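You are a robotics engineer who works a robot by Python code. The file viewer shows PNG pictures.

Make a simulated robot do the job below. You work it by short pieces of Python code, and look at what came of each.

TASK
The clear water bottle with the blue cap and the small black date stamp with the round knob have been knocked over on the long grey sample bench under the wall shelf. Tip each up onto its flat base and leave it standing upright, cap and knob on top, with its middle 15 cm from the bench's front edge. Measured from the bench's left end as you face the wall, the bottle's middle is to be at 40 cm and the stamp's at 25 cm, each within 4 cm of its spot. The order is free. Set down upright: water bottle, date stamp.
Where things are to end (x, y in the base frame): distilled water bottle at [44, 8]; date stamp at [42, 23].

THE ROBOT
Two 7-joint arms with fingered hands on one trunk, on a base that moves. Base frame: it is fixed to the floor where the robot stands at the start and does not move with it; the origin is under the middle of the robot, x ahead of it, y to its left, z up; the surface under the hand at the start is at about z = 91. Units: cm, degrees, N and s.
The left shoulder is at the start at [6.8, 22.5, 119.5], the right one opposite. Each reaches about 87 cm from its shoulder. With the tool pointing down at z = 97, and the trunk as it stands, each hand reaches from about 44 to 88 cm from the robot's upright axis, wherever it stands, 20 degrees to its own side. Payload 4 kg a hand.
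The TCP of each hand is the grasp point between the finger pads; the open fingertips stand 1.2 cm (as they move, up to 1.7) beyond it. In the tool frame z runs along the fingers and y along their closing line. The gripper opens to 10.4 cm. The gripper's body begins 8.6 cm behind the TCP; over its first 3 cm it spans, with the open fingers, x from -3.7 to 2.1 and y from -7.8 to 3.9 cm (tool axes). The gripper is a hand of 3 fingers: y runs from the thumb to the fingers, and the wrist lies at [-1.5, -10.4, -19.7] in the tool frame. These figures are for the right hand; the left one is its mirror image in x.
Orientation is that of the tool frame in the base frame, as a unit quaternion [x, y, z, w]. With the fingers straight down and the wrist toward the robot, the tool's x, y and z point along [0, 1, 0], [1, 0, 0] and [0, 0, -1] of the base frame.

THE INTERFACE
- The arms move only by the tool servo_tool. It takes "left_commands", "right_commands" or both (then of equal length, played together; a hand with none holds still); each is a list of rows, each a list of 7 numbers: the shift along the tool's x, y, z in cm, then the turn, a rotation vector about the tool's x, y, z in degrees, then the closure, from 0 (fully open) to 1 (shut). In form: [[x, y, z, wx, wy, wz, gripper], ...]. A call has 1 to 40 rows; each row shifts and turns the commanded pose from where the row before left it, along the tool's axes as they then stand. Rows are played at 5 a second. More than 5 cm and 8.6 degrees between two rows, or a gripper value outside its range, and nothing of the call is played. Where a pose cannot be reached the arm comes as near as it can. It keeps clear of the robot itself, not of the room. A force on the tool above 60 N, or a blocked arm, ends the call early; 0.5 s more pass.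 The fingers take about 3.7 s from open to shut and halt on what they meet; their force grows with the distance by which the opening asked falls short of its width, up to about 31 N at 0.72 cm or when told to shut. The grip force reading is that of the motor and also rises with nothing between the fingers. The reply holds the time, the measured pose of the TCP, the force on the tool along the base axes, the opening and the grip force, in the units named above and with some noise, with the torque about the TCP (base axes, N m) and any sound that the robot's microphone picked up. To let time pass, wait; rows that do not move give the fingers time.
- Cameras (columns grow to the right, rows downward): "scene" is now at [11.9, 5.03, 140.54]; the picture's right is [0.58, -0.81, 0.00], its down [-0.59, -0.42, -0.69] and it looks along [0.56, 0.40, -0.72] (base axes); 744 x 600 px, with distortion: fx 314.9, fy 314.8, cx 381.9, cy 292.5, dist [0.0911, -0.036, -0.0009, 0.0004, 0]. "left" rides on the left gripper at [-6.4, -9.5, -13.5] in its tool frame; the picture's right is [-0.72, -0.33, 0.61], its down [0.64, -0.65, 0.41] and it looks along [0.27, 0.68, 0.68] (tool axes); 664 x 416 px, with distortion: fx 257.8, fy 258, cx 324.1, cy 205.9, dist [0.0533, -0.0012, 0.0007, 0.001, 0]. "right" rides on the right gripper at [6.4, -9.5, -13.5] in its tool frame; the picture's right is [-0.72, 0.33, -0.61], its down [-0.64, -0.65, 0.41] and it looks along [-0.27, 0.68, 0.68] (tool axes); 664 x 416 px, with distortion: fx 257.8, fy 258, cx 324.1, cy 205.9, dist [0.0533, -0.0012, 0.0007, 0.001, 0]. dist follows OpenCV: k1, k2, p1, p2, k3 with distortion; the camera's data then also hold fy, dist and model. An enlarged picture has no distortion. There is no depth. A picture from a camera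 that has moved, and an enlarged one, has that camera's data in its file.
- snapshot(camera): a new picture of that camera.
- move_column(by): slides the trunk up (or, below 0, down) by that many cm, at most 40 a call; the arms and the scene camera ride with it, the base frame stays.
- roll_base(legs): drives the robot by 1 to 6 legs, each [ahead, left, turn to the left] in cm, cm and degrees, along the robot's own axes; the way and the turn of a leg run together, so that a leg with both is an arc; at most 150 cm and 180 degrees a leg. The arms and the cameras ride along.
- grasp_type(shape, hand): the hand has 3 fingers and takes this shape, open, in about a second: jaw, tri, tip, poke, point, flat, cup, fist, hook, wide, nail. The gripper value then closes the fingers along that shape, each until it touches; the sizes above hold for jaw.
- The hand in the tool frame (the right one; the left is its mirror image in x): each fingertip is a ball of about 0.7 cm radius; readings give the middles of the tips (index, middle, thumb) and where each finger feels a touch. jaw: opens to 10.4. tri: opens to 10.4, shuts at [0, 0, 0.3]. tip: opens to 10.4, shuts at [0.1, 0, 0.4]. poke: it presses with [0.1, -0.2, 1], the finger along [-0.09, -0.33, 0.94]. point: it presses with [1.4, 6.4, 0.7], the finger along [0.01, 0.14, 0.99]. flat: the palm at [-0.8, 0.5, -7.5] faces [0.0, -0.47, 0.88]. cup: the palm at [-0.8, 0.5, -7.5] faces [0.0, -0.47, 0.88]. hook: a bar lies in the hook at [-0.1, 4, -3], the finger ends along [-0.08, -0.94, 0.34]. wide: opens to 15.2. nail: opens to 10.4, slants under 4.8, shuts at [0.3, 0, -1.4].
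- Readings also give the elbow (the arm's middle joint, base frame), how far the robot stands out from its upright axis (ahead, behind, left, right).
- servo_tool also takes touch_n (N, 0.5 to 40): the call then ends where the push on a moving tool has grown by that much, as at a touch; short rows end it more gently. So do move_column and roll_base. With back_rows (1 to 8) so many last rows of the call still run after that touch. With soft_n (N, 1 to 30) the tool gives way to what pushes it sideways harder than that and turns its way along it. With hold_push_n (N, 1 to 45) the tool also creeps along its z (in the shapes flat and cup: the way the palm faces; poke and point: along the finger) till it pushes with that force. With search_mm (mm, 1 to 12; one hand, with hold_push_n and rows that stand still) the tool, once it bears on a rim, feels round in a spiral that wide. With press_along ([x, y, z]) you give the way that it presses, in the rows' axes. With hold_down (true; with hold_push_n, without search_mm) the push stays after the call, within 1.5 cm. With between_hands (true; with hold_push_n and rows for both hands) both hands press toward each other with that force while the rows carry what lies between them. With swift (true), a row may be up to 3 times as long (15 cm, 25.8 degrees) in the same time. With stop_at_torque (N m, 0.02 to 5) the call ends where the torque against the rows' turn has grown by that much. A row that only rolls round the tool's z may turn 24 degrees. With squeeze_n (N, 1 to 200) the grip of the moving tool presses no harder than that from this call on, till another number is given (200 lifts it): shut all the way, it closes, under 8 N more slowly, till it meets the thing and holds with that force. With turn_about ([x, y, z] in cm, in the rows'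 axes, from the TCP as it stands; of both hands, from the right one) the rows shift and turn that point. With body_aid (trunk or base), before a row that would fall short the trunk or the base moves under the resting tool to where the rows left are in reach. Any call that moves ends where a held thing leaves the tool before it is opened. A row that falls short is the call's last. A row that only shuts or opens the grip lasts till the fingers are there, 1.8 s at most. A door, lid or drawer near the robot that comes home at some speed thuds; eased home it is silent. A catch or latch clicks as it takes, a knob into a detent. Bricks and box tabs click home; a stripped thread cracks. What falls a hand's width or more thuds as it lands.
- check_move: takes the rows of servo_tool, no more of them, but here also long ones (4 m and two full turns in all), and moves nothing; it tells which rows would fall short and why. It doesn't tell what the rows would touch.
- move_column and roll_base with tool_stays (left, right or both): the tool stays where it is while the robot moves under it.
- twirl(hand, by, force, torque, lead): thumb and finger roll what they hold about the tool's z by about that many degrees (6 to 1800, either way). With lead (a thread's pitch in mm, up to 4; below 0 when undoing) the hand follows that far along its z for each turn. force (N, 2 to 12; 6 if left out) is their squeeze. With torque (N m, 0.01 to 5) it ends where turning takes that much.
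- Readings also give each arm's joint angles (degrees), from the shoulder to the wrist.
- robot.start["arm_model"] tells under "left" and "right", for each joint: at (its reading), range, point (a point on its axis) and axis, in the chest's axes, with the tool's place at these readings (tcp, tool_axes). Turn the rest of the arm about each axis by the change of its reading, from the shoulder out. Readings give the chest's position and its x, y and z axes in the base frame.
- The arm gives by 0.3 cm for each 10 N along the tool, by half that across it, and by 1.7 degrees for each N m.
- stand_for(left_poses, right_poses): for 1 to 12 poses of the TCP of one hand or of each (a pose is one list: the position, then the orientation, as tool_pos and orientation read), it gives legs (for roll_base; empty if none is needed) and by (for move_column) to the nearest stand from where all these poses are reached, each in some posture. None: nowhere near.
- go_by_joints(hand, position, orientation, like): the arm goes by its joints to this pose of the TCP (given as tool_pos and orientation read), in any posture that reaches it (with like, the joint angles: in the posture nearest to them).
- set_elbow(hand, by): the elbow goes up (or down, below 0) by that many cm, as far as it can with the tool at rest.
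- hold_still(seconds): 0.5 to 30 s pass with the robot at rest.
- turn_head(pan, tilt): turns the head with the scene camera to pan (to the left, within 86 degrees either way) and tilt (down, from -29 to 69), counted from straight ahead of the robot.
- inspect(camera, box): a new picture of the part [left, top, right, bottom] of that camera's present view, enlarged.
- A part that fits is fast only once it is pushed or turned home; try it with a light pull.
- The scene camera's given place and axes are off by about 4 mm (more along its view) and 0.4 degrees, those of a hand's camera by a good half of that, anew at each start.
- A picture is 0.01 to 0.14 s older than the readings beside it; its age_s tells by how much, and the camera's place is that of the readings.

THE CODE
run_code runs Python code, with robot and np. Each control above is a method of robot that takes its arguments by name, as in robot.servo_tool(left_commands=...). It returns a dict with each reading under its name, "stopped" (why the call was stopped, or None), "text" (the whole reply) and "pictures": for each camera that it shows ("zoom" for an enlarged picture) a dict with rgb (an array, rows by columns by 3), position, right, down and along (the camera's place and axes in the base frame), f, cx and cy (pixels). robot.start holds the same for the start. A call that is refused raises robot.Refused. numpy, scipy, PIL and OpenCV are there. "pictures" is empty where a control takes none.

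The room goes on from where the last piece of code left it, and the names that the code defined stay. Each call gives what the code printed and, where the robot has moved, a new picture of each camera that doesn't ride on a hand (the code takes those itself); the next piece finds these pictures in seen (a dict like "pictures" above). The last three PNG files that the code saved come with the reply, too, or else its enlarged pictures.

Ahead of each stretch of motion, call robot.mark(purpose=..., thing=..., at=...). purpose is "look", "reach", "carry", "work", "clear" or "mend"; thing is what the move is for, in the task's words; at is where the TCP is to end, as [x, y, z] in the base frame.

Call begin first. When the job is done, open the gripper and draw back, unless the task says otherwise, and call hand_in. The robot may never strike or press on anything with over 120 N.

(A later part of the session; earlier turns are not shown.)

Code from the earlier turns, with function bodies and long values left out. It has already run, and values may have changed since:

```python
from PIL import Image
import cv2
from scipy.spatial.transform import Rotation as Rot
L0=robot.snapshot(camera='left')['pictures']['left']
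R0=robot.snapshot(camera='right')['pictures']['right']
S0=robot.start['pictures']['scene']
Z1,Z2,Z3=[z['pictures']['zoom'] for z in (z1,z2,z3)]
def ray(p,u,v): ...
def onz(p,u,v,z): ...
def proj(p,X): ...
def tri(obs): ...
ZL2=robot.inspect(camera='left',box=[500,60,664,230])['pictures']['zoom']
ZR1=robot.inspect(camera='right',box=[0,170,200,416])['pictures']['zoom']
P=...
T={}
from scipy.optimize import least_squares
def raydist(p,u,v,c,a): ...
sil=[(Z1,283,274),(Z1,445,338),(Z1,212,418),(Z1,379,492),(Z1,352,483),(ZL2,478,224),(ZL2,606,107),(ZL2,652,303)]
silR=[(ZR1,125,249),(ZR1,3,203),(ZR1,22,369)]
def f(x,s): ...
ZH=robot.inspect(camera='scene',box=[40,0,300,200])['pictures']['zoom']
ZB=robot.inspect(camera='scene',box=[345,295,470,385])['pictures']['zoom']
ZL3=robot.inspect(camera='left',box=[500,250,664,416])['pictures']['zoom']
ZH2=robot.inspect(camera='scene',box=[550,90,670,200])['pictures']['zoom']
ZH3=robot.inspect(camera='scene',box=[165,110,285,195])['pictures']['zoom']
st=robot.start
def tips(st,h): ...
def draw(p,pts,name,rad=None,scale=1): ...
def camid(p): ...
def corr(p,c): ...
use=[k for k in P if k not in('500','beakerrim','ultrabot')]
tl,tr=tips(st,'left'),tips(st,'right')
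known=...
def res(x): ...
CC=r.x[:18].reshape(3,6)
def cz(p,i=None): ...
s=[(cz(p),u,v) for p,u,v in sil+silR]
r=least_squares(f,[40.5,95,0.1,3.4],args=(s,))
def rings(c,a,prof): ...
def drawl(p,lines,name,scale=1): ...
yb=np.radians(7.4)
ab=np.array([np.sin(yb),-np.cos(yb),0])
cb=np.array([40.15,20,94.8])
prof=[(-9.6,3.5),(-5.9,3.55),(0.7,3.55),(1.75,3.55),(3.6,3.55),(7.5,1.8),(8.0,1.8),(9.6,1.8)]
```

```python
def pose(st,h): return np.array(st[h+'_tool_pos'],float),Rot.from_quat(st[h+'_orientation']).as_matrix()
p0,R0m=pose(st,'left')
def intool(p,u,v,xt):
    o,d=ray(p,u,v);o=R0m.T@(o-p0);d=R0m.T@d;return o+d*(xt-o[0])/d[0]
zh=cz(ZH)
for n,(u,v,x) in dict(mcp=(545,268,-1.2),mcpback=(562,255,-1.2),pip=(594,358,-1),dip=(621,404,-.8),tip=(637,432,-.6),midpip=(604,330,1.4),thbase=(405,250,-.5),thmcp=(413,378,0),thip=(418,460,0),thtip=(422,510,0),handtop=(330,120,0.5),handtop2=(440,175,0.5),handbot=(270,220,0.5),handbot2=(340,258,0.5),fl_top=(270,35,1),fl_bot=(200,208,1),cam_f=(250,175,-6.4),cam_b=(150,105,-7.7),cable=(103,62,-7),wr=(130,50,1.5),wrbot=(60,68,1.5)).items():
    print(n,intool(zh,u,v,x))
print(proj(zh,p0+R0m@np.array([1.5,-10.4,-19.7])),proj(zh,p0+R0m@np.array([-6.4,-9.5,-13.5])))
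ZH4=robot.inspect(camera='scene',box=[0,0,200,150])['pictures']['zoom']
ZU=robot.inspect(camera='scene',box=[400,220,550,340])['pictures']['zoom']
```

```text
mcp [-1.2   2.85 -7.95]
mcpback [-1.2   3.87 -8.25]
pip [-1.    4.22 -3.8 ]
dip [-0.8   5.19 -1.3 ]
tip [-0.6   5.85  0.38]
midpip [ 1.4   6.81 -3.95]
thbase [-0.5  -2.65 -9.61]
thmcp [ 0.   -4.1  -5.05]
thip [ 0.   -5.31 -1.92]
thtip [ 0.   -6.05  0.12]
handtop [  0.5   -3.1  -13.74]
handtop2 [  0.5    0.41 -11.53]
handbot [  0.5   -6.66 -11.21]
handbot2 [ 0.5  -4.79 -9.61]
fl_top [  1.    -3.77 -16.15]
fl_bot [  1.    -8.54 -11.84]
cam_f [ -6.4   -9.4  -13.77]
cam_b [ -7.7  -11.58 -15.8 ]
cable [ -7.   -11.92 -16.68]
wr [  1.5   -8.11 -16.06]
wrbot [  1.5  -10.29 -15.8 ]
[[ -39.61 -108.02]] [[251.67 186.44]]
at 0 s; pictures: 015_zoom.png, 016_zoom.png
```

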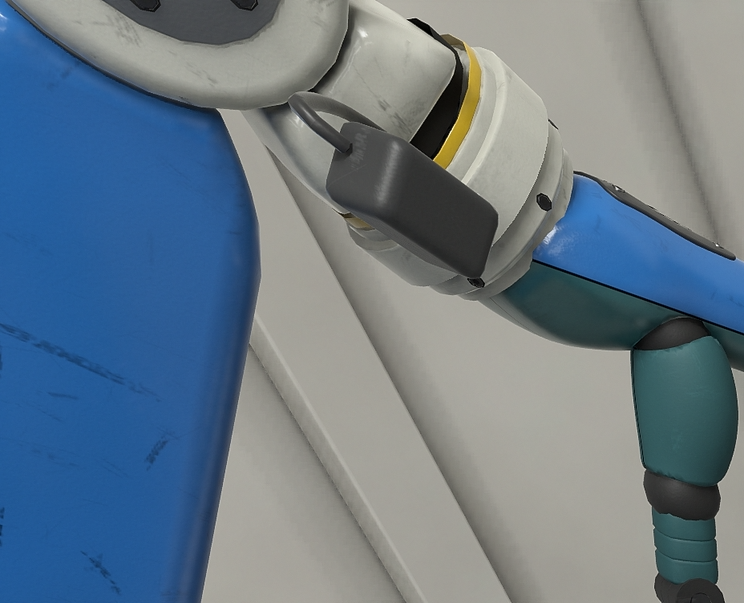

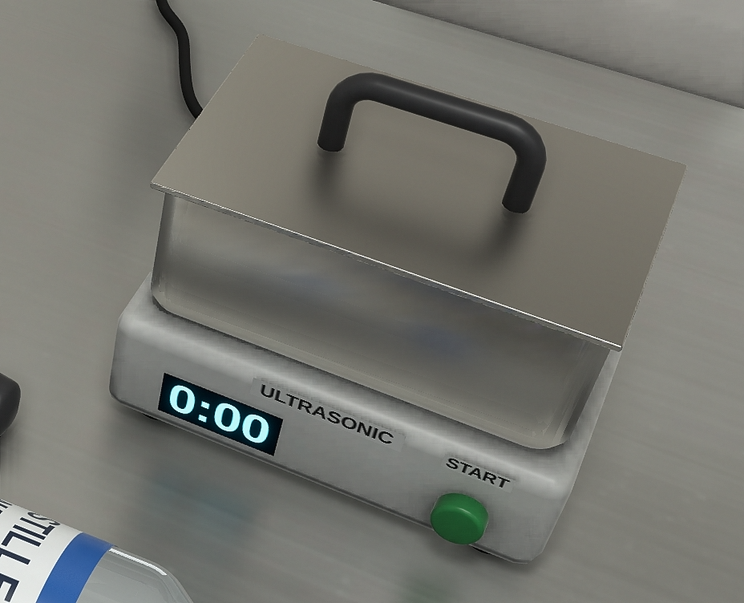

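```python
AM=robot.start['arm_model']
def fk(h,q,st):
    m=AM[h];R=np.eye(3);t=np.zeros(3);pts=[]
    for i in range(7):
        p=np.array(m['point'][i]);a=np.array(m['axis'][i]);a=a/np.linalg.norm(a)
        pts.append(R@p+t)
        Ri=Rot.from_rotvec(a*np.radians(q[i]-m['at'][i])).as_matrix()
        t=t+R@(p-Ri@p);R=R@Ri
    C=np.array(st['chest axes']).T;c=np.array(st['chest position'])
    return c+C@(R@np.array(m['tcp'])+t),C@R@np.array(m['tool_axes']).T,np.array(pts)@C.T+c
def ik(h,p,R,q0,st,w=0.02):
    rg=np.array(AM[h]['range']);q0=np.clip(q0,rg[:,0]+2.01,rg[:,1]-2.01)
    def f(q):
        pp,RR,_=fk(h,q,st)
        return np.r_[pp-p,Rot.from_matrix(R.T@RR).as_rotvec()*30,(q-q0)*w]
    r=least_squares(f,q0,bounds=(rg[:,0]+2,rg[:,1]-2));return r.x,np.linalg.norm(r.fun[:6])
DOWN=np.array([[0,1,0],[1,0,0],[0,0,-1.]])
def ori(yaw,roll,pitch=0):
    # roll>0: fingers point to +y
    return (Rot.from_euler('z',yaw,degrees=True)*Rot.from_euler('y',pitch,degrees=True)*Rot.from_euler('x',roll,degrees=True)).as_matrix()@DOWN
def handsph(w):
    s=w/10.4;ty=w/2+.7;S=[]
    def chain(pts,n=3):
        for a,b in zip(pts[:-1],pts[1:]):
            for u in np.linspace(0,1,n+1): S.append((1-u)*np.array(a)+u*np.array(b))
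    chain([(-1.2,2.85,-7.95,1.15),(-1,3.0+1.3*s,-3.8,1.),(-.6,ty,.35,.7)])
    chain([(1.5,3,-8,1.25),(1.4,4.8+1.7*s,-3.95,1.),(1.1,ty,.4,.7)])
    chain([(-.5,-2.65,-9.6,1.7),(0,-1.8-2.3*s,-5,1.3),(0,-ty-.15,.2,.9)])
    chain([(-.6,2,-8.8,1.5),(-.3,-4.5,-11.5,2.2)]);chain([(2.2,2,-8.8,1.5),(1.5,-4.5,-11.5,2.2)])
    chain([(1.3,-6,-13.8,3.3),(1.5,-10.4,-19.7,5)])
    chain([(-6.6,-10,-14,1.5),(-7.4,-11.7,-16,1.6)],1)
    return np.array(S)
def sdbox(X,c,yaw,half):
    d=np.abs((X-np.array(c))@Rot.from_euler('z',yaw,degrees=True).as_matrix())-np.array(half)
    return np.linalg.norm(np.maximum(d,0),axis=1)+np.minimum(d.max(1),0)
def sdcyl(X,c,r,top):
    d=np.stack([np.linalg.norm(X[:,:2]-np.array(c),axis=1)-r,X[:,2]-top],1)
    return np.linalg.norm(np.maximum(d,0),axis=1)+np.minimum(d.max(1),0)
ZBEN=91.1
OB={'bench':lambda X:sdbox(X,(59,3,45),5.5,(30,46,ZBEN-45)),
'box':lambda X:sdbox(X,(39.3,39.9,94.3),6,(10.5,5.9,3.3)),
'clean':lambda X:sdbox(X,(59.9,15.9,97.2),6,(5.9,8.9,6.2)),
'beaker':lambda X:sdcyl(X,(47.5,-3.2),4,101)}
OBb={'bottle':lambda X:np.minimum(np.minimum(sdcyl(X,(43.7,7.8),3.6,104.2),sdcyl(X,(43.7,7.8),2.7,106)),sdcyl(X,(43.7,7.8),1.9,109.4))}
def clear(p,R,w,obs,extra=None):
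    S=handsph(w);X=p+S[:,:3]@R.T;r=S[:,3]
    if extra is not None: X=np.r_[X,extra[:,:3]];r=np.r_[r,extra[:,3]]
    return {k:round(float((g(X)-r).min()),1) for k,g in obs.items()}
def rows_from(p,R,poses):
    out=[]
    for pp,RR,g in poses:
        out.append([*map(float,R.T@(pp-p)),*map(float,np.degrees(Rot.from_matrix(R.T@RR).as_rotvec())),float(g)]);p,R=pp,RR
    return out
yb=7.7;ab=np.array([np.sin(np.radians(yb)),-np.cos(np.radians(yb)),0]);cb=np.array([40.1,20,94.7])
q=np.array(st['left_joint angles']);print(fk('left',q,st)[0])
for t in (20,30,40):
    q=np.array(st['left_joint angles'])
    Rg=ori(yb,t);g=cb-0.8*ab+Rg[:,2]*.3
    Rf=ori(yb,t-90);pf=np.array([43.7,7.8,ZBEN+7.8])+Rf[:,2]*.3
    seq=[(g+[0,0,12],Rg,0),(g,Rg,0),(g+[1,-4,12],ori(yb,t-45),0),(pf+[0,0,4],Rf,0),(pf,Rf,0)]
    print('t',t)
    for p,R,_ in seq:
        q,e=ik('left',p,R,q,st);print(q.round(),round(e,2),fk('left',q,st)[2][3].round(),clear(p,R,10,OB))
    print(robot.check_move(left_commands=rows_from(p0,R0m,seq))['text'])
ps=np.array([49.2,31.3,92.7])
for t in (20,25,30,35,40,45):
    print(t,clear(ps,ori(4.5,t),6,{**OB,**OBb}))
    for yw in (5,20,35,50): print('    ',yw,clear(np.array([42.2,22.8,94.0]),ori(yw,t-90),6,{**OB,**OBb}))
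```

```text
[ 36.32  48.84 120.67]
t 20
[-46. 143.  62. 142.  77. -80.  92.] 0.19 [ 22.  42. 140.] {'bench': 14.1, 'box': 14.0, 'clean': 7.4, 'beaker': 19.6}
[-64. 145.  55. 142.  54. -73. 103.] 3.27 [ 25.  42. 135.] {'bench': 2.1, 'box': 11.0, 'clean': 6.0, 'beaker': 15.0}
[-64. 118.  68. 142.  68. -44.  96.] 1.65 [ 13.  51. 132.] {'bench': 13.8, 'box': 17.2, 'clean': 6.8, 'beaker': 16.4}
[-64. 145.  32. 138. 128.  47.  48.] 0.39 [ 25.  43. 134.] {'bench': 9.8, 'box': 8.3, 'clean': 3.7, 'beaker': 6.8}
[-64. 145.  29. 137. 125.  46.  49.] 3.25 [ 25.  43. 134.] {'bench': 5.8, 'box': 5.4, 'clean': 3.7, 'beaker': 6.4}
left hand would fall short: row 2, 3, 4, 5 (row 2: joint 1, 2, 4 at its end (1 is at the shoulder); short by 5.1 cm and 0.0 degrees; another posture of the arm reaches the last pose; with body_aid the robot looks for a place from which the rows are in reach)
left fingertips at the last pose, as now bent (base frame): [[49.4, 7.7, 99.5], [49.4, 8.2, 97.9], [37.8, 6.4, 99.0]]
t 30
[-64. 145.  79. 140.  73. -96.  88.] 1.09 [ 25.  42. 136.] {'bench': 14.0, 'box': 14.1, 'clean': 7.4, 'beaker': 18.6}
[-64. 145.  57. 142.  57. -79.  96.] 5.83 [ 25.  42. 135.] {'bench': 2.0, 'box': 11.0, 'clean': 5.9, 'beaker': 13.4}
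[-64. 124.  73. 142.  70. -56.  96.] 1.28 [ 16.  49. 134.] {'bench': 14.0, 'box': 17.2, 'clean': 6.8, 'beaker': 16.4}
[-64. 129.  52. 142.   5. -24. 170.] 4.79 [ 19.  48. 134.] {'bench': 9.8, 'box': 11.5, 'clean': 3.7, 'beaker': 6.7}
[-64. 132.  49. 141.   3. -25. 170.] 7.16 [ 20.  47. 134.] {'bench': 5.8, 'box': 8.4, 'clean': 3.7, 'beaker': 6.4}
left hand would fall short: row 1, 2, 3, 4, 5 (row 1: joint 1, 2 at its end (1 is at the shoulder); short by 0.4 cm and 0.0 degrees; another posture of the arm reaches the last pose; with body_aid the robot looks for a place from which the rows are in reach)
left fingertips at the last pose, as now bent (base frame): [[49.4, 7.6, 99.4], [49.4, 8.4, 97.9], [37.8, 6.4, 98.9]]
t 40
[ -64.  145.   79.  141.   72. -101.   83.] 3.79 [ 25.  42. 136.] {'bench': 14.0, 'box': 14.2, 'clean': 7.4, 'beaker': 16.9}
[-64. 145.  58. 142.  58. -85.  90.] 8.5 [ 25.  42. 135.] {'bench': 2.0, 'box': 11.0, 'clean': 5.9, 'beaker': 12.4}
[-63. 130.  77. 142.  71. -67.  96.] 0.61 [ 19.  47. 135.] {'bench': 14.2, 'box': 17.2, 'clean': 6.9, 'beaker': 16.4}
[-64. 136.  51. 142.   4. -31. 170.] 1.05 [ 22.  46. 134.] {'bench': 9.8, 'box': 14.9, 'clean': 3.8, 'beaker': 6.6}
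[-64. 139.  48. 140.   3. -31. 170.] 3.49 [ 23.  45. 134.] {'bench': 5.8, 'box': 11.7, 'clean': 3.7, 'beaker': 6.4}
left hand would fall short: row 1, 2, 3, 5 (row 1: joint 1, 2 at its end (1 is at the shoulder); short by 2.7 cm and 3.0 degrees; another posture of the arm reaches the last pose; with body_aid the robot looks for a place from which the rows are in reach)
left fingertips at the last pose, as now bent (base frame): [[49.4, 7.6, 99.3], [49.4, 8.6, 97.9], [37.8, 6.5, 98.8]]
20 {'bench': 0.4, 'box': 2.6, 'clean': 2.5, 'beaker': 17.9, 'bottle': 6.3}
     5 {'bench': 1.0, 'box': -3.4, 'clean': 5.4, 'beaker': 21.1, 'bottle': 10.7}
     20 {'bench': 1.0, 'box': -3.4, 'clean': 6.6, 'beaker': 21.2, 'bottle': 9.9}
     35 {'bench': 1.0, 'box': -0.9, 'clean': 6.9, 'beaker': 20.2, 'bottle': 8.9}
     50 {'bench': 1.0, 'box': 2.0, 'clean': 7.5, 'beaker': 19.3, 'bottle': 8.0}
25 {'bench': 0.3, 'box': 2.6, 'clean': 1.9, 'beaker': 16.7, 'bottle': 5.3}
     5 {'bench': 1.0, 'box': -2.2, 'clean': 5.4, 'beaker': 21.1, 'bottle': 10.6}
     20 {'bench': 1.0, 'box': -2.2, 'clean': 6.6, 'beaker': 21.2, 'bottle': 9.9}
     35 {'bench': 1.0, 'box': -0.4, 'clean': 6.9, 'beaker': 20.2, 'bottle': 8.9}
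     50 {'bench': 1.0, 'box': 2.1, 'clean': 7.5, 'beaker': 19.3, 'bottle': 8.0}
30 {'bench': 0.3, 'box': 2.6, 'clean': 1.3, 'beaker': 15.7, 'bottle': 4.4}
     5 {'bench': 1.0, 'box': -1.1, 'clean': 5.4, 'beaker': 21.1, 'bottle': 10.6}
     20 {'bench': 1.0, 'box': -1.0, 'clean': 6.5, 'beaker': 21.2, 'bottle': 9.9}
     35 {'bench': 1.0, 'box': 0.5, 'clean': 6.8, 'beaker': 20.2, 'bottle': 8.9}
     50 {'bench': 1.0, 'box': 2.2, 'clean': 7.4, 'beaker': 19.3, 'bottle': 8.0}
35 {'bench': 0.3, 'box': 2.6, 'clean': 0.8, 'beaker': 14.8, 'bottle': 3.7}
     5 {'bench': 1.1, 'box': -0.1, 'clean': 5.4, 'beaker': 21.0, 'bottle': 10.6}
     20 {'bench': 1.1, 'box': 0.2, 'clean': 6.5, 'beaker': 21.2, 'bottle': 9.9}
     35 {'bench': 1.1, 'box': 1.5, 'clean': 6.8, 'beaker': 20.2, 'bottle': 9.0}
     50 {'bench': 1.1, 'box': 2.4, 'clean': 7.4, 'beaker': 19.3, 'bottle': 8.1}
40 {'bench': 0.2, 'box': 2.6, 'clean': 0.3, 'beaker': 14.1, 'bottle': 3.1}
     5 {'bench': 1.1, 'box': 0.9, 'clean': 5.3, 'beaker': 21.0, 'bottle': 10.5}
     20 {'bench': 1.1, 'box': 1.3, 'clean': 6.5, 'beaker': 21.2, 'bottle': 10.0}
     35 {'bench': 1.1, 'box': 1.8, 'clean': 6.8, 'beaker': 20.2, 'bottle': 9.0}
     50 {'bench': 1.1, 'box': 2.7, 'clean': 7.4, 'beaker': 19.3, 'bottle': 8.1}
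45 {'bench': 0.2, 'box': 2.5, 'clean': -0.1, 'beaker': 13.6, 'bottle': 2.6}
     5 {'bench': 1.1, 'box': 1.8, 'clean': 5.2, 'beaker': 21.0, 'bottle': 10.5}
     20 {'bench': 1.1, 'box': 2.0, 'clean': 6.5, 'beaker': 21.2, 'bottle': 10.0}
     35 {'bench': 1.1, 'box': 2.3, 'clean': 6.8, 'beaker': 20.2, 'bottle': 9.0}
     50 {'bench': 1.1, 'box': 3.1, 'clean': 7.4, 'beaker': 19.3, 'bottle': 8.1}
at 0 s; pictures: scene
```

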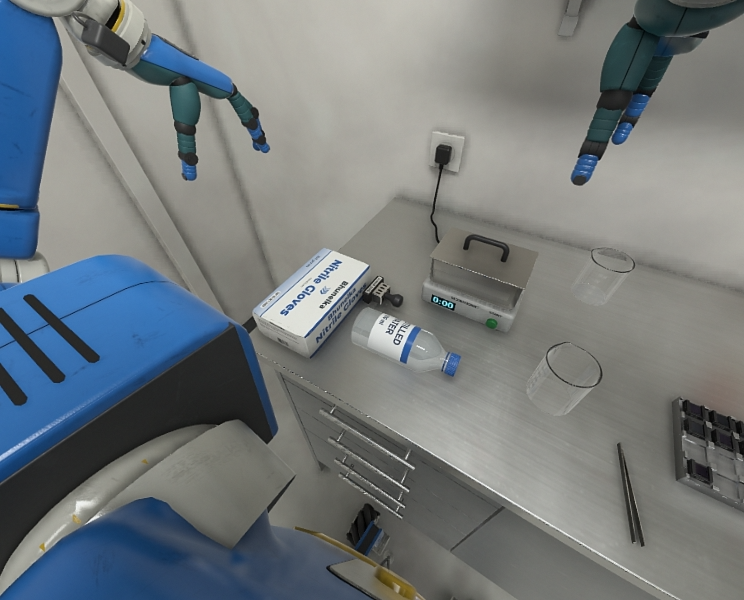

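```python
def quat(R): return [float(v) for v in Rot.from_matrix(R).as_quat()]
def keyposes(tb=25,ybf=7.7,ts=28,ysf=50):
    Rg=ori(yb,tb);g=cb-0.8*ab+Rg[:,2]*.3
    Rf=ori(ybf,tb-90);pf=np.array([43.7,7.8,ZBEN+7.8])+Rf[:,2]*.3
    Rs=ori(4.5,ts);Rsf=ori(ysf,ts-90);psf=np.array([42.2,22.8,94.0])
    return [(g+[0,0,10],Rg),(g,Rg),(g+[1,-5,10],ori((yb+ybf)/2,tb-45)),(pf,Rf),(pf-Rf[:,2]*10,Rf),(ps+[-2,0,10],Rs),(ps,Rs),(ps+[-4,-4,10],ori((4.5+ysf)/2,ts-45)),(psf,Rsf),(psf-Rsf[:,2]*6+[0,0,4],Rsf)]
K=keyposes()
print(robot.stand_for(left_poses=[[*map(float,p),*quat(R)] for p,R in K])['text'])
def shifted(st,d,yaw=0):
    s=dict(st);Rz=Rot.from_euler('z',yaw,degrees=True).as_matrix()
    s['chest position']=Rz@np.array(st['chest position'])+d;s['chest axes']=(Rz@np.array(st['chest axes']).T).T;return s
rg=np.array(AM['left']['range'])
def evalstand(d,K,verbose=False,yaw=0):
    s=shifted(st,np.array(d,float),yaw);q=np.array(st['left_joint angles']);E=[];M=[];Q=[]
    for p,R in K:
        q,e=ik('left',p,R,q,s);E.append(e);M.append(np.minimum(q-rg[:,0],rg[:,1]-q));Q.append(q)
        if verbose: print(q.round(),round(e,2),fk('left',q,s)[2][3].round())
    return round(max(E),2),np.min(M,0).round(),np.abs(np.diff(Q,axis=0)).sum().round()
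for dx in (0,-10,-15,-20):
    for dz in (0,10,20):
        print(dx,dz,evalstand((dx,0,dz),K))
```

```text
legs: []
by: 10.0
0 0 (np.float64(7.43), array([ 2.,  2., 73.,  2., 33., 25., 44.]), np.float64(1221.0))
0 10 (np.float64(2.85), array([22., 29., 61.,  2., 90.,  2., 81.]), np.float64(1058.0))
0 20 (np.float64(0.23), array([ 23.,  34.,  88.,   6., 118.,   3.,  81.]), np.float64(1047.0))
-10 0 (np.float64(11.43), array([ 2.,  2., 76.,  2., 37., 35.,  2.]), np.float64(1067.0))
-10 10 (np.float64(0.45), array([43., 36., 88., 11., 87.,  2., 88.]), np.float64(960.0))
-10 20 (np.float64(0.19), array([ 41.,  24., 104.,  22.,  88.,  10., 117.]), np.float64(914.0))
-15 0 (np.float64(11.93), array([ 2.,  2., 78.,  9., 40., 41.,  2.]), np.float64(843.0))
-15 10 (np.float64(0.23), array([ 53.,  22., 104.,  17.,  96.,   2., 110.]), np.float64(859.0))
-15 20 (np.float64(0.18), array([ 50.,  22., 106.,  32.,  90.,  14., 119.]), np.float64(891.0))
-20 0 (np.float64(12.46), array([ 2.,  2., 80., 19., 44., 47.,  2.]), np.float64(795.0))
-20 10 (np.float64(0.15), array([ 63.,  20., 110.,  25., 100.,   7., 114.]), np.float64(825.0))
-20 20 (np.float64(0.18), array([ 59.,  22., 109.,  40.,  92.,  19., 120.]), np.float64(884.0))
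at 0 s; pictures: scene
```

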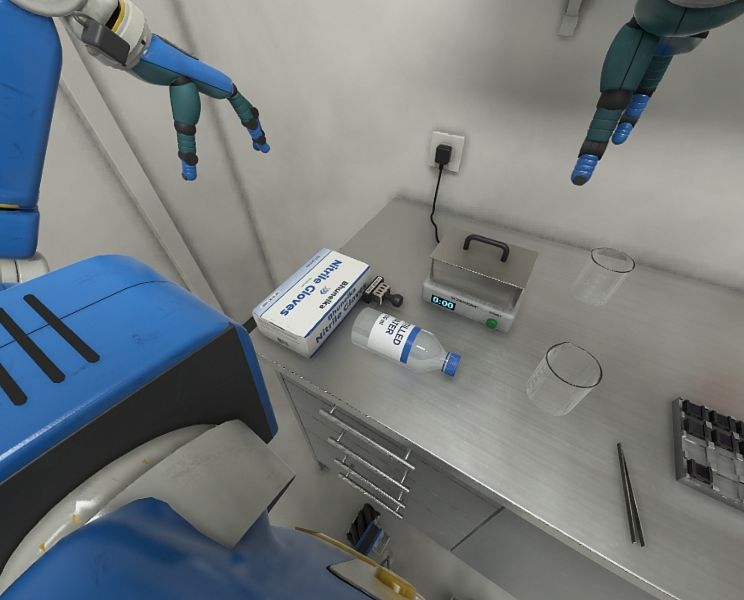

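```python
for d in ((0,0,27),(-15,0,18),(-15,-10,15)):
    print(d);print(evalstand(d,K,True))
for u,v in ((1222,0),(1328,195)):
    o,d=ray(R0,u/2,v/2);print(o,d,[o+d*(x-o[0])/d[0] for x in (65,89)])
for u,v in ((566,36),(575,0)):
    o,d=ray(S0,u,v);print(o,d,[o+d*(x-o[0])/d[0] for x in (65,89)])
for u,v in ((1235,358),(1328,340)):
    o,d=ray(R0,u/2,v/2);print(o,d,[o+d*(x-o[0])/d[0] for x in (65,95)])
print(onz(L0,700/2,740/2,0),onz(L0,820/2,530/2,0),onz(L0,720/2,795/2,0))
```

```text
(0, 0, 27)
[   2.   32.  -42.  126.  -19. -100.   43.] 0.22 [ 11.  37. 118.]
[  0.  29. -47. 109. -24. -85.  52.] 0.03 [  9.  36. 118.]
[-10.  40. -27. 129.  12. -59.  58.] 0.09 [  4.  42. 121.]
[ -0.  42. -47.  96.  26.   4.  78.] 0.18 [  9.  42. 121.]
[ -2.  59. -47. 103.  29.  11.  85.] 0.03 [  8.  49. 128.]
[ 23.  59. -58. 115.   4. -83.  62.] 0.14 [ 19.  48. 130.]
[ 23.  48. -63.  95.  -3. -72.  65.] 0.04 [ 20.  44. 126.]
[  0.  61. -37. 121.   9. -57.  94.] 0.07 [ 10.  50. 130.]
[-29.   8.  -7.  95.  -2.   1.  81.] 0.16 [ -7.  26. 117.]
[-39.  16.  -6. 112.   1.  -4.  84.] 0.03 [-12.  29. 121.]
(np.float64(0.22), array([ 27.,  31.,  84.,  15., 135.,  15.,  78.]), np.float64(1048.0))
(-15, 0, 18)
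[  28.   30.  -35.  110.   -1. -104.   37.] 0.17 [ 10.  36. 114.]
[ 23.  28. -40.  99.  -7. -90.  43.] 0.02 [  7.  35. 112.]
[ 14.  28. -15. 114.  25. -76.  44.] 0.06 [  3.  36. 111.]
[  6.   8.  -3.  89.  64. -44.  14.] 0.16 [ -1.  27. 106.]
[  4.  17.   4.  95.  72. -52.  15.] 0.02 [ -2.  32. 107.]
[ 27.  33. -23.  95.   1. -86.  22.] 0.1 [ 10.  37. 115.]
[ 27.  28. -28.  78.  -5. -70.  28.] 0.04 [ 10.  35. 113.]
[ 14.  23.  -2. 105.  14. -77.  44.] 0.04 [  3.  34. 110.]
[ -9.  -1.   5.  98.  19. -23.  52.] 0.09 [-10.  22. 105.]
[-15.   2.   8. 115.  21. -34.  54.] 0.03 [-14.  24. 106.]
(np.float64(0.17), array([ 51.,  22., 107.,  29.,  92.,  11., 118.]), np.float64(872.0))
(-15, -10, 15)
[ 22.  41. -23. 115.   8. -99.  30.] 0.16 [  7.  32. 113.]
[ 17.  38. -29. 105.   0. -85.  35.] 0.02 [  4.  30. 111.]
[ 11.  35.  -1. 113.  38. -77.  33.] 0.06 [  1.  30. 109.]
[  7.  12.  10.  90.  70. -58.   9.] 0.1 [ -1.  19. 104.]
[  7.  20.  18.  90.  78. -66.  10.] 0.02 [ -1.  24. 105.]
[ 23.  40. -12.  95.   9. -81.  12.] 0.09 [  7.  31. 113.]
[ 23.  34. -17.  79.   2. -66.  16.] 0.03 [  8.  29. 111.]
[ 14.  29.  10. 101.  25. -78.  33.] 0.04 [  3.  28. 108.]
[ -6.   3.  19.  99.  40. -33.  34.] 0.08 [ -9.  15. 103.]
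[-11.   6.  24. 113.  41. -43.  40.] 0.03 [-11.  17. 103.]
(np.float64(0.16), array([ 55.,  26., 118.,  29.,  86.,  16., 132.]), np.float64(802.0))
[ 41.29  12.8  140.72] [ 0.93 -0.33  0.15] [array([ 65. ,   4.4, 144.6]), array([ 89.  ,  -4.1 , 148.53])]
[ 41.29  12.8  140.72] [ 0.82 -0.55  0.14] [array([ 65.  ,  -3.03, 144.64]), array([ 89.  , -19.05, 148.6 ])]
[ 11.9    5.03 140.54] [ 0.97  0.2  -0.13] [array([ 65.  ,  15.96, 133.19]), array([ 89.  ,  20.9 , 129.87])]
[ 11.9    5.03 140.54] [ 0.98  0.21 -0.08] [array([ 65.  ,  16.27, 136.32]), array([ 89.  ,  21.35, 134.41])]
[ 41.29  12.8  140.72] [ 0.75 -0.66  0.01] [array([ 65.  ,  -8.22, 141.08]), array([ 95.  , -34.82, 141.53])]
[ 41.29  12.8  140.72] [ 0.74 -0.67  0.08] [array([ 65.  ,  -8.75, 143.17]), array([ 95.  , -36.01, 146.26])]
[ 60.17 123.4    0.  ] [85.89 67.04  0.  ] [ 48.46 123.29   0.  ]
at 0 s; pictures: none, as the robot has not moved
```

```python
for d in ((0,0,20),(0,0,27),(-12,0,20),(-15,0,18)):
    d=np.array(d,float)
    seq=[(p-d,R,0) for p,R in K]
    r=robot.check_move(left_commands=rows_from(p0,R0m,seq));print(d,r['text'],[k for k in r])
for h in ('left','right'):
    q=np.array(st[h+'_joint angles']);p,R=pose(st,h)
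    for dz in (7,14,21,27):
        s=shifted(st,np.array([0,0,dz]));q,e=ik(h,p,R,q,s);print(h,dz,q.round(),round(e,2),fk(h,q,s)[2][3].round())
```

```text
[ 0.  0. 20.] left hand would fall short: row 1, 2, 3, 4, 5, 6, 7, 8, 9, 10 (row 1: joint 1, 4 at its end (1 is at the shoulder); short by 24.7 cm and 14.0 degrees; another posture of the arm reaches the last pose; with body_aid the robot looks for a place from which the rows are in reach)
left fingertips at the last pose, as now bent (base frame): [[42.2, 30.2, 81.4], [41.7, 30.7, 79.9], [34.4, 21.4, 81.0]] ['stopped', 'text', 'left hand would fall short', 'left fingertips at the last pose, as now bent (base frame)', 'pictures']
[ 0.  0. 27.] left hand would fall short: row 1, 2, 3, 4, 5, 6, 7, 8, 9, 10 (row 1: joint 1, 4 at its end (1 is at the shoulder); short by 28.1 cm and 14.0 degrees; another posture of the arm reaches the last pose; with body_aid the robot looks for a place from which the rows are in reach)
left fingertips at the last pose, as now bent (base frame): [[42.2, 30.1, 74.4], [41.7, 30.7, 72.9], [34.4, 21.4, 74.0]] ['stopped', 'text', 'left hand would fall short', 'left fingertips at the last pose, as now bent (base frame)', 'pictures']
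[-12.   0.  20.] every row is in reach
left fingertips at the last pose, as now bent (base frame): [[54.2, 30.2, 81.5], [53.7, 30.7, 79.9], [46.4, 21.4, 81.0]] ['stopped', 'text', 'every row is in reach', 'left fingertips at the last pose, as now bent (base frame)', 'pictures']
[-15.   0.  18.] every row is in reach
left fingertips at the last pose, as now bent (base frame): [[57.2, 30.1, 83.5], [56.7, 30.7, 81.9], [49.3, 21.4, 83.0]] ['stopped', 'text', 'every row is in reach', 'left fingertips at the last pose, as now bent (base frame)', 'pictures']
left 7 [ -11.   67.   55.  121.   81. -102.    9.] 0.02 [  5.  53. 116.]
left 14 [-16.  58.  51. 125.  74. -96.   5.] 0.02 [  2.  51. 119.]
left 21 [-20.  50.  45. 126.  67. -88.   0.] 0.02 [ -1.  48. 123.]
left 27 [-23.  44.  39. 124.  61. -82.  -4.] 0.02 [ -2.  46. 126.]
right 7 [ 105.   36.  -62.  102. -105.  100.  -94.] 0.02 [ 39. -26. 140.]
right 14 [  99.   35.  -67.  108. -111.   96.  -89.] 0.02 [ 40. -27. 144.]
right 21 [  93.   34.  -72.  111. -119.   93.  -85.] 0.01 [ 41. -27. 147.]
right 27 [  88.   32.  -78.  111. -126.   90.  -82.] 0.01 [ 41. -27. 150.]
at 0 s; pictures: scene
```

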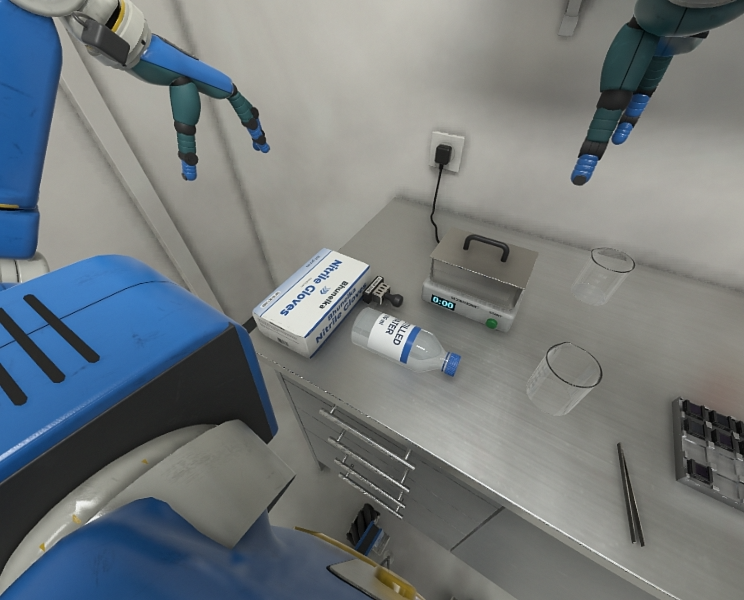

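```python
robot.mark(purpose='reach',thing='water bottle',at=[36.5,49.2,120.3])
st=robot.roll_base(legs=[[-15,0,0]],tool_stays='left');print(st['stopped'],st['robot x, y, heading'])
if not st['stopped']:
    st=robot.move_column(by=19,tool_stays='left')
print(st['text'])
```

```text
None [-15.07, 0.02, -0.0]
clock: 6.9
left_tool_pos: [36.47, 49.09, 120.34]
left_orientation: [0.707, 0.707, -0.001, -0.001]
left_ft_force: [0.4, 0.7, 0.3]
left_torque: [-0.02, 0.0, 0.0]
left_finger_gap: 10.37
left_grasp_force: 0.0
left_shape: jaw
left_fingertips: [[-0.58, 5.81, 0.29], [1.08, 5.88, 0.35], [0.0, -5.89, 0.18]]
left_joint angles: [-4.0, 87.0, 9.1, 104.3, 79.7, -59.8, 14.6]
left_elbow: [-5.99, 54.45, 137.11]
right_tool_pos: [35.71, 6.49, 146.08]
right_orientation: [0.707, 0.707, -0.001, 0.0]
right_ft_force: [0.5, 0.3, 0.8]
right_torque: [0.0, -0.01, -0.01]
right_finger_gap: 10.36
right_grasp_force: 0.0
right_shape: jaw
right_fingertips: [[0.67, 5.78, 0.35], [-1.14, 5.85, 0.44], [-0.05, -5.85, 0.22]]
right_joint angles: [110.8, 36.2, -58.2, 95.2, -100.6, 103.5, -99.9]
right_elbow: [22.38, -25.39, 155.61]
trunk travel left (down, up): [-79.9, 14.1]
robot x, y, heading: [-15.06, 0.02, -0.0]
stands out: [59.1, 32.9, 60.8, 31.7]
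chest position: [-14.73, 0.26, 138.33]
chest axes: [[1.0, -0.0001, -0.0021], [0.0001, 1.0, -0.0022], [0.0021, 0.0022, 1.0]]
head pan, tilt: [35.5, 45.9]
at 7 s; pictures: scene
```

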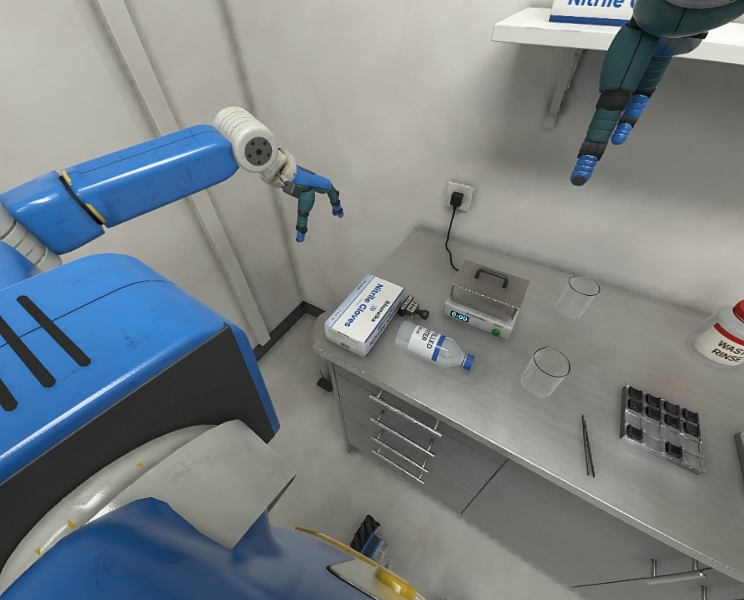

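```python
from scipy.spatial.transform import Slerp
from math import comb
def bez(P,u):
    P=np.array(P,float);n=len(P)-1
    return sum(comb(n,i)*u**i*(1-u)**(n-i)*P[i] for i in range(n+1))
def ease(t,a=.25,b=.25):
    # trapezoid speed profile
    v=1/(1-a/2-b/2)
    if t<a: return v*t*t/(2*a)
    if t>1-b: return 1-v*(1-t)**2/(2*b)
    return v*(t-a/2)
def path(P,Ra,Rb,g0,g1,n,rw=(0,1),gw=(0,1),a=.25,b=.25):
    sl=Slerp([0,1],Rot.from_matrix([Ra,Rb]));out=[]
    for i in range(1,n+1):
        t=i/n;u=ease(t,a,b)
        ur=ease(float(np.clip((t-rw[0])/(rw[1]-rw[0]),0,1)),.2,.2);ug=np.clip((t-gw[0])/(gw[1]-gw[0]),0,1)
        out.append((bez(P,u),sl(min(1,max(0,ur))).as_matrix(),g0+(g1-g0)*ug))
    return out
def rowstat(rows):
    r=np.array(rows);return len(r),np.linalg.norm(r[:,:3],axis=1).max().round(2),np.linalg.norm(r[:,3:6],axis=1).max().round(2)
def brief(s,h='left'):
    print('stopped:',s['stopped']);print('\n'.join(l for l in s['text'].split('\n') if not l.startswith(('right_','chest axes','head','stands','trunk'))))
z=robot.inspect(camera='scene',box=[385,290,485,380])['pictures']['zoom']
prof=[(-8.6,3.3),(-5.4,3.6),(0.8,3.6),(1.85,3.6),(3.7,3.6),(7.5,1.8),(8.0,1.8),(9.55,1.8)]
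drawl(cz(z,0),rings(cb,ab,prof)+[np.array([T['label_'+c] for c in 'abcda'])],'a.png',1.5)
pc,Rc=pose(st,'left')
TB=27;Rg=ori(yb,TB);gb=cb-0.9*ab
pre=gb-Rg[:,2]*2+[0,0,5]
A=path([pc,pc+[1,-12,-3],pre+[0,0,8],pre],Rc,Rg,0,0,14)
rows=rows_from(pc,Rc,A);print(rowstat(rows))
print([min(clear(p,R,10.4,OB).values()) for p,R,_ in A])
print(robot.check_move(left_commands=rows_from(pc,Rc,A+[(p,R,0) for p,R in keyposes(TB)[1:]]))['text'])
```

```text
(14, np.float64(4.06), np.float64(2.5))
[21.6, 21.1, 20.3, 19.0, 17.5, 15.9, 12.9, 10.3, 8.4, 7.3, 6.8, 6.5, 6.3, 6.2]
every row is in reach
left fingertips at the last pose, as now bent (base frame): [[42.1, 30.3, 101.4], [41.7, 30.8, 99.9], [34.3, 21.6, 100.9]]
at 7 s; pictures: scene, a.png
```

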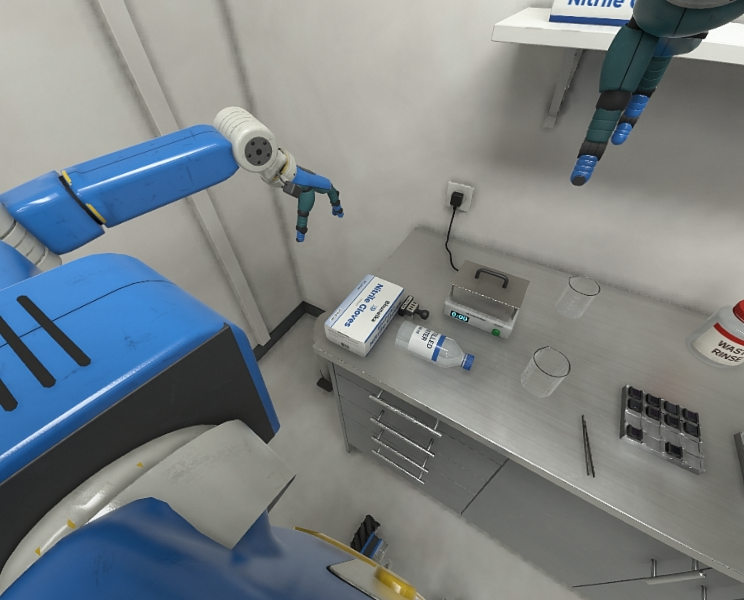

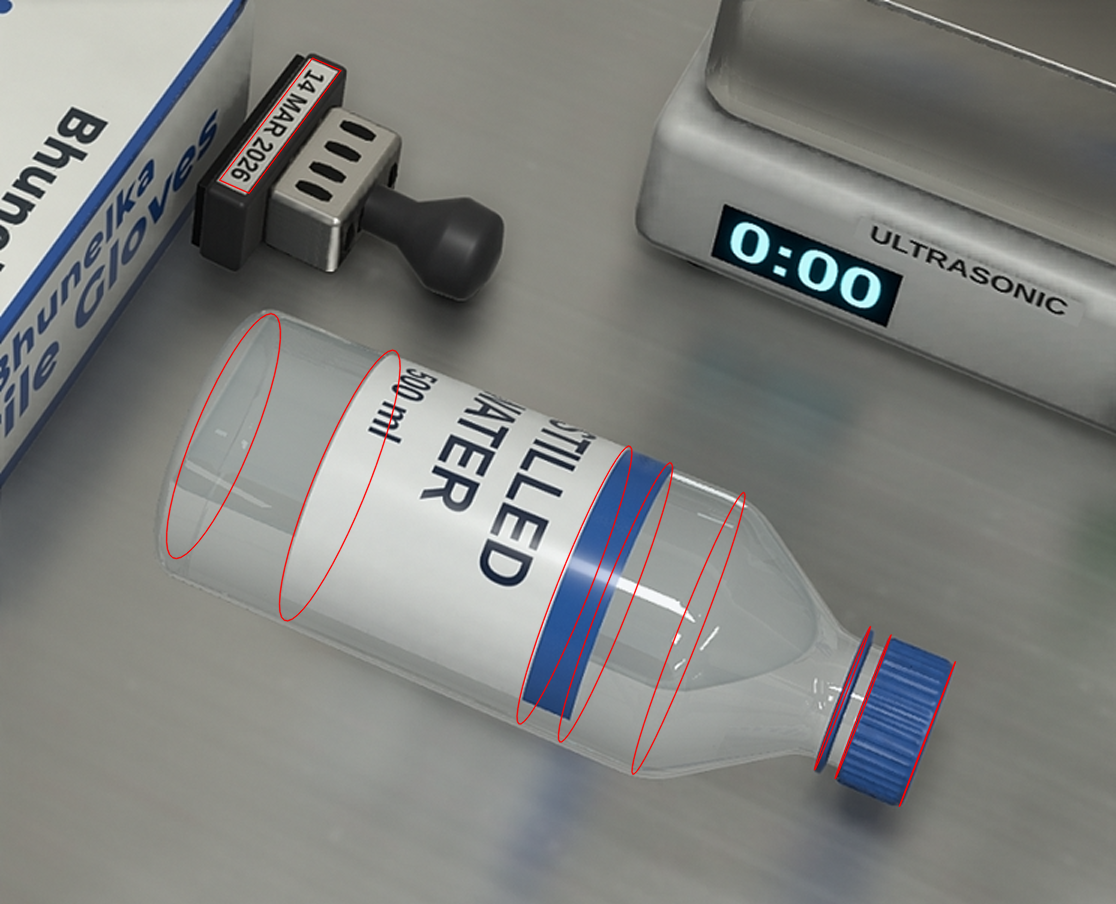

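```python
cb=np.array([40.05,20,94.7]);gb=cb-0.9*ab
robot.mark(purpose='reach',thing='water bottle',at=[float(v) for v in gb])
st=robot.servo_tool(left_commands=rows);brief(st)
cmd=(A[-1][0],A[-1][1])
L1=robot.snapshot(camera='left')['pictures']['left']
prof=[(-8.75,3.3),(-5.4,3.65),(0.8,3.65),(1.85,3.65),(3.7,3.65),(7.5,1.8),(8.0,1.8),(9.55,1.8)]
drawl(cz(L1,1),rings(cb,ab,prof)+[np.array([T['label_'+c] for c in 'abcda'])],'a.png',2)
print(pre,quat(Rg))
```

```text
stopped: None
clock: 10.8
left_tool_pos: [40.02, 20.09, 101.77]
left_orientation: [0.641, 0.732, 0.154, -0.174]
left_ft_force: [0.5, 0.3, 0.3]
left_torque: [0.01, -0.05, 0.0]
left_finger_gap: 10.37
left_grasp_force: 0.1
left_shape: jaw
left_fingertips: [[-0.58, 5.81, 0.29], [1.08, 5.88, 0.35], [0.0, -5.89, 0.18]]
left_joint angles: [39.8, 40.4, -56.5, 106.9, 10.7, -100.3, 57.4]
left_elbow: [13.92, 38.94, 120.71]
left joints allow a turn about the tool's z of: [220.0, -20.0]
robot x, y, heading: [-15.06, 0.02, -0.0]
chest position: [-14.65, 0.1, 138.38]
[ 40.1   19.99 101.48] [0.6398511103005263, 0.7321842792230434, 0.1536146605569848, -0.17578189317383747]
at 11 s; pictures: scene, a.png
```

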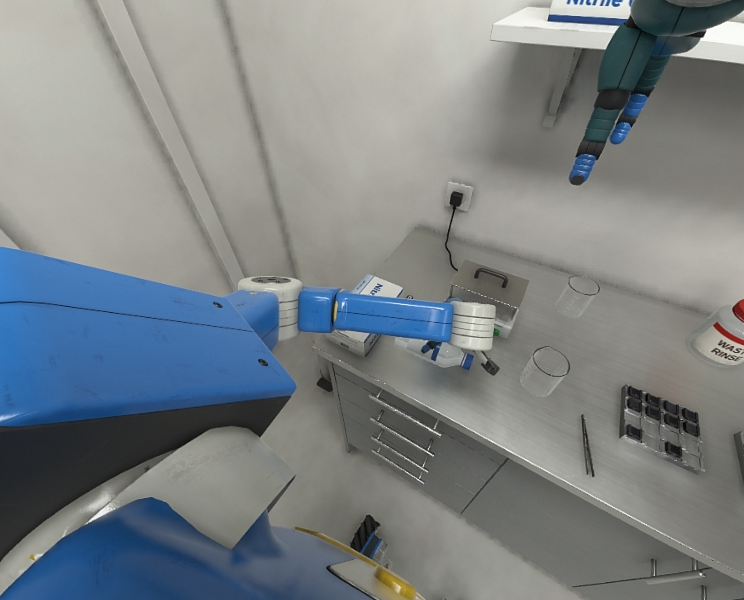

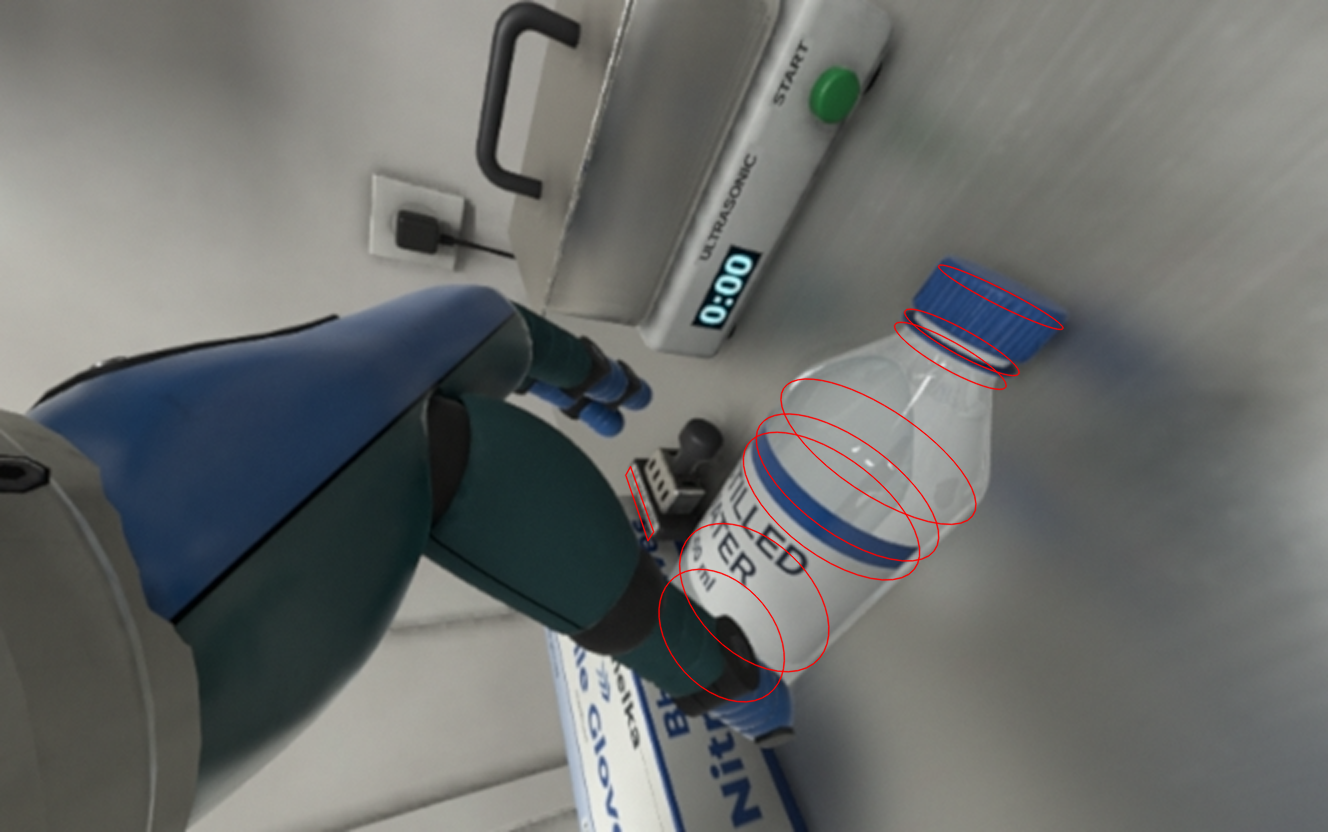

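```python
r=robot.snapshot(camera='left');L1=r['pictures']['left'];print(r['text'])
drawl(cz(L1,1),rings(cb,ab,prof)+[np.array([T['label_'+c] for c in 'abcda'])],'a.png',2)
ZL4=robot.inspect(camera='left',box=[290,200,390,280])['pictures']['zoom']
Image.fromarray(ZL4['rgb']).resize((1328,830),Image.LANCZOS).save('b.png')
print(L1['position'],pre+Rg@np.array([-6.4,-9.5,-13.5]))
for k in ('button','lidFL','slot1','slot4','knob','metalcorner'): print(k,proj(cz(L1,1),T[k])*2,proj(cz(ZL4,1),T[k])*2)
```

```text
taken
[ 32.04   7.03 110.75] [ 32.27   6.99 110.61]
button [[826.36 101.12]] [[ 1405.98 -1521.59]]
lidFL [[533.5  327.94]] [[ -97.32 -374.91]]
slot1 [[647.53 467.72]] [[495.85 352.32]]
slot4 [[659.46 499.59]] [[557.97 517.84]]
knob [[695.38 443.98]] [[745.31 228.6 ]]
metalcorner [[670.06 496.51]] [[613.21 501.81]]
at 11 s; pictures: a.png, b.png
```

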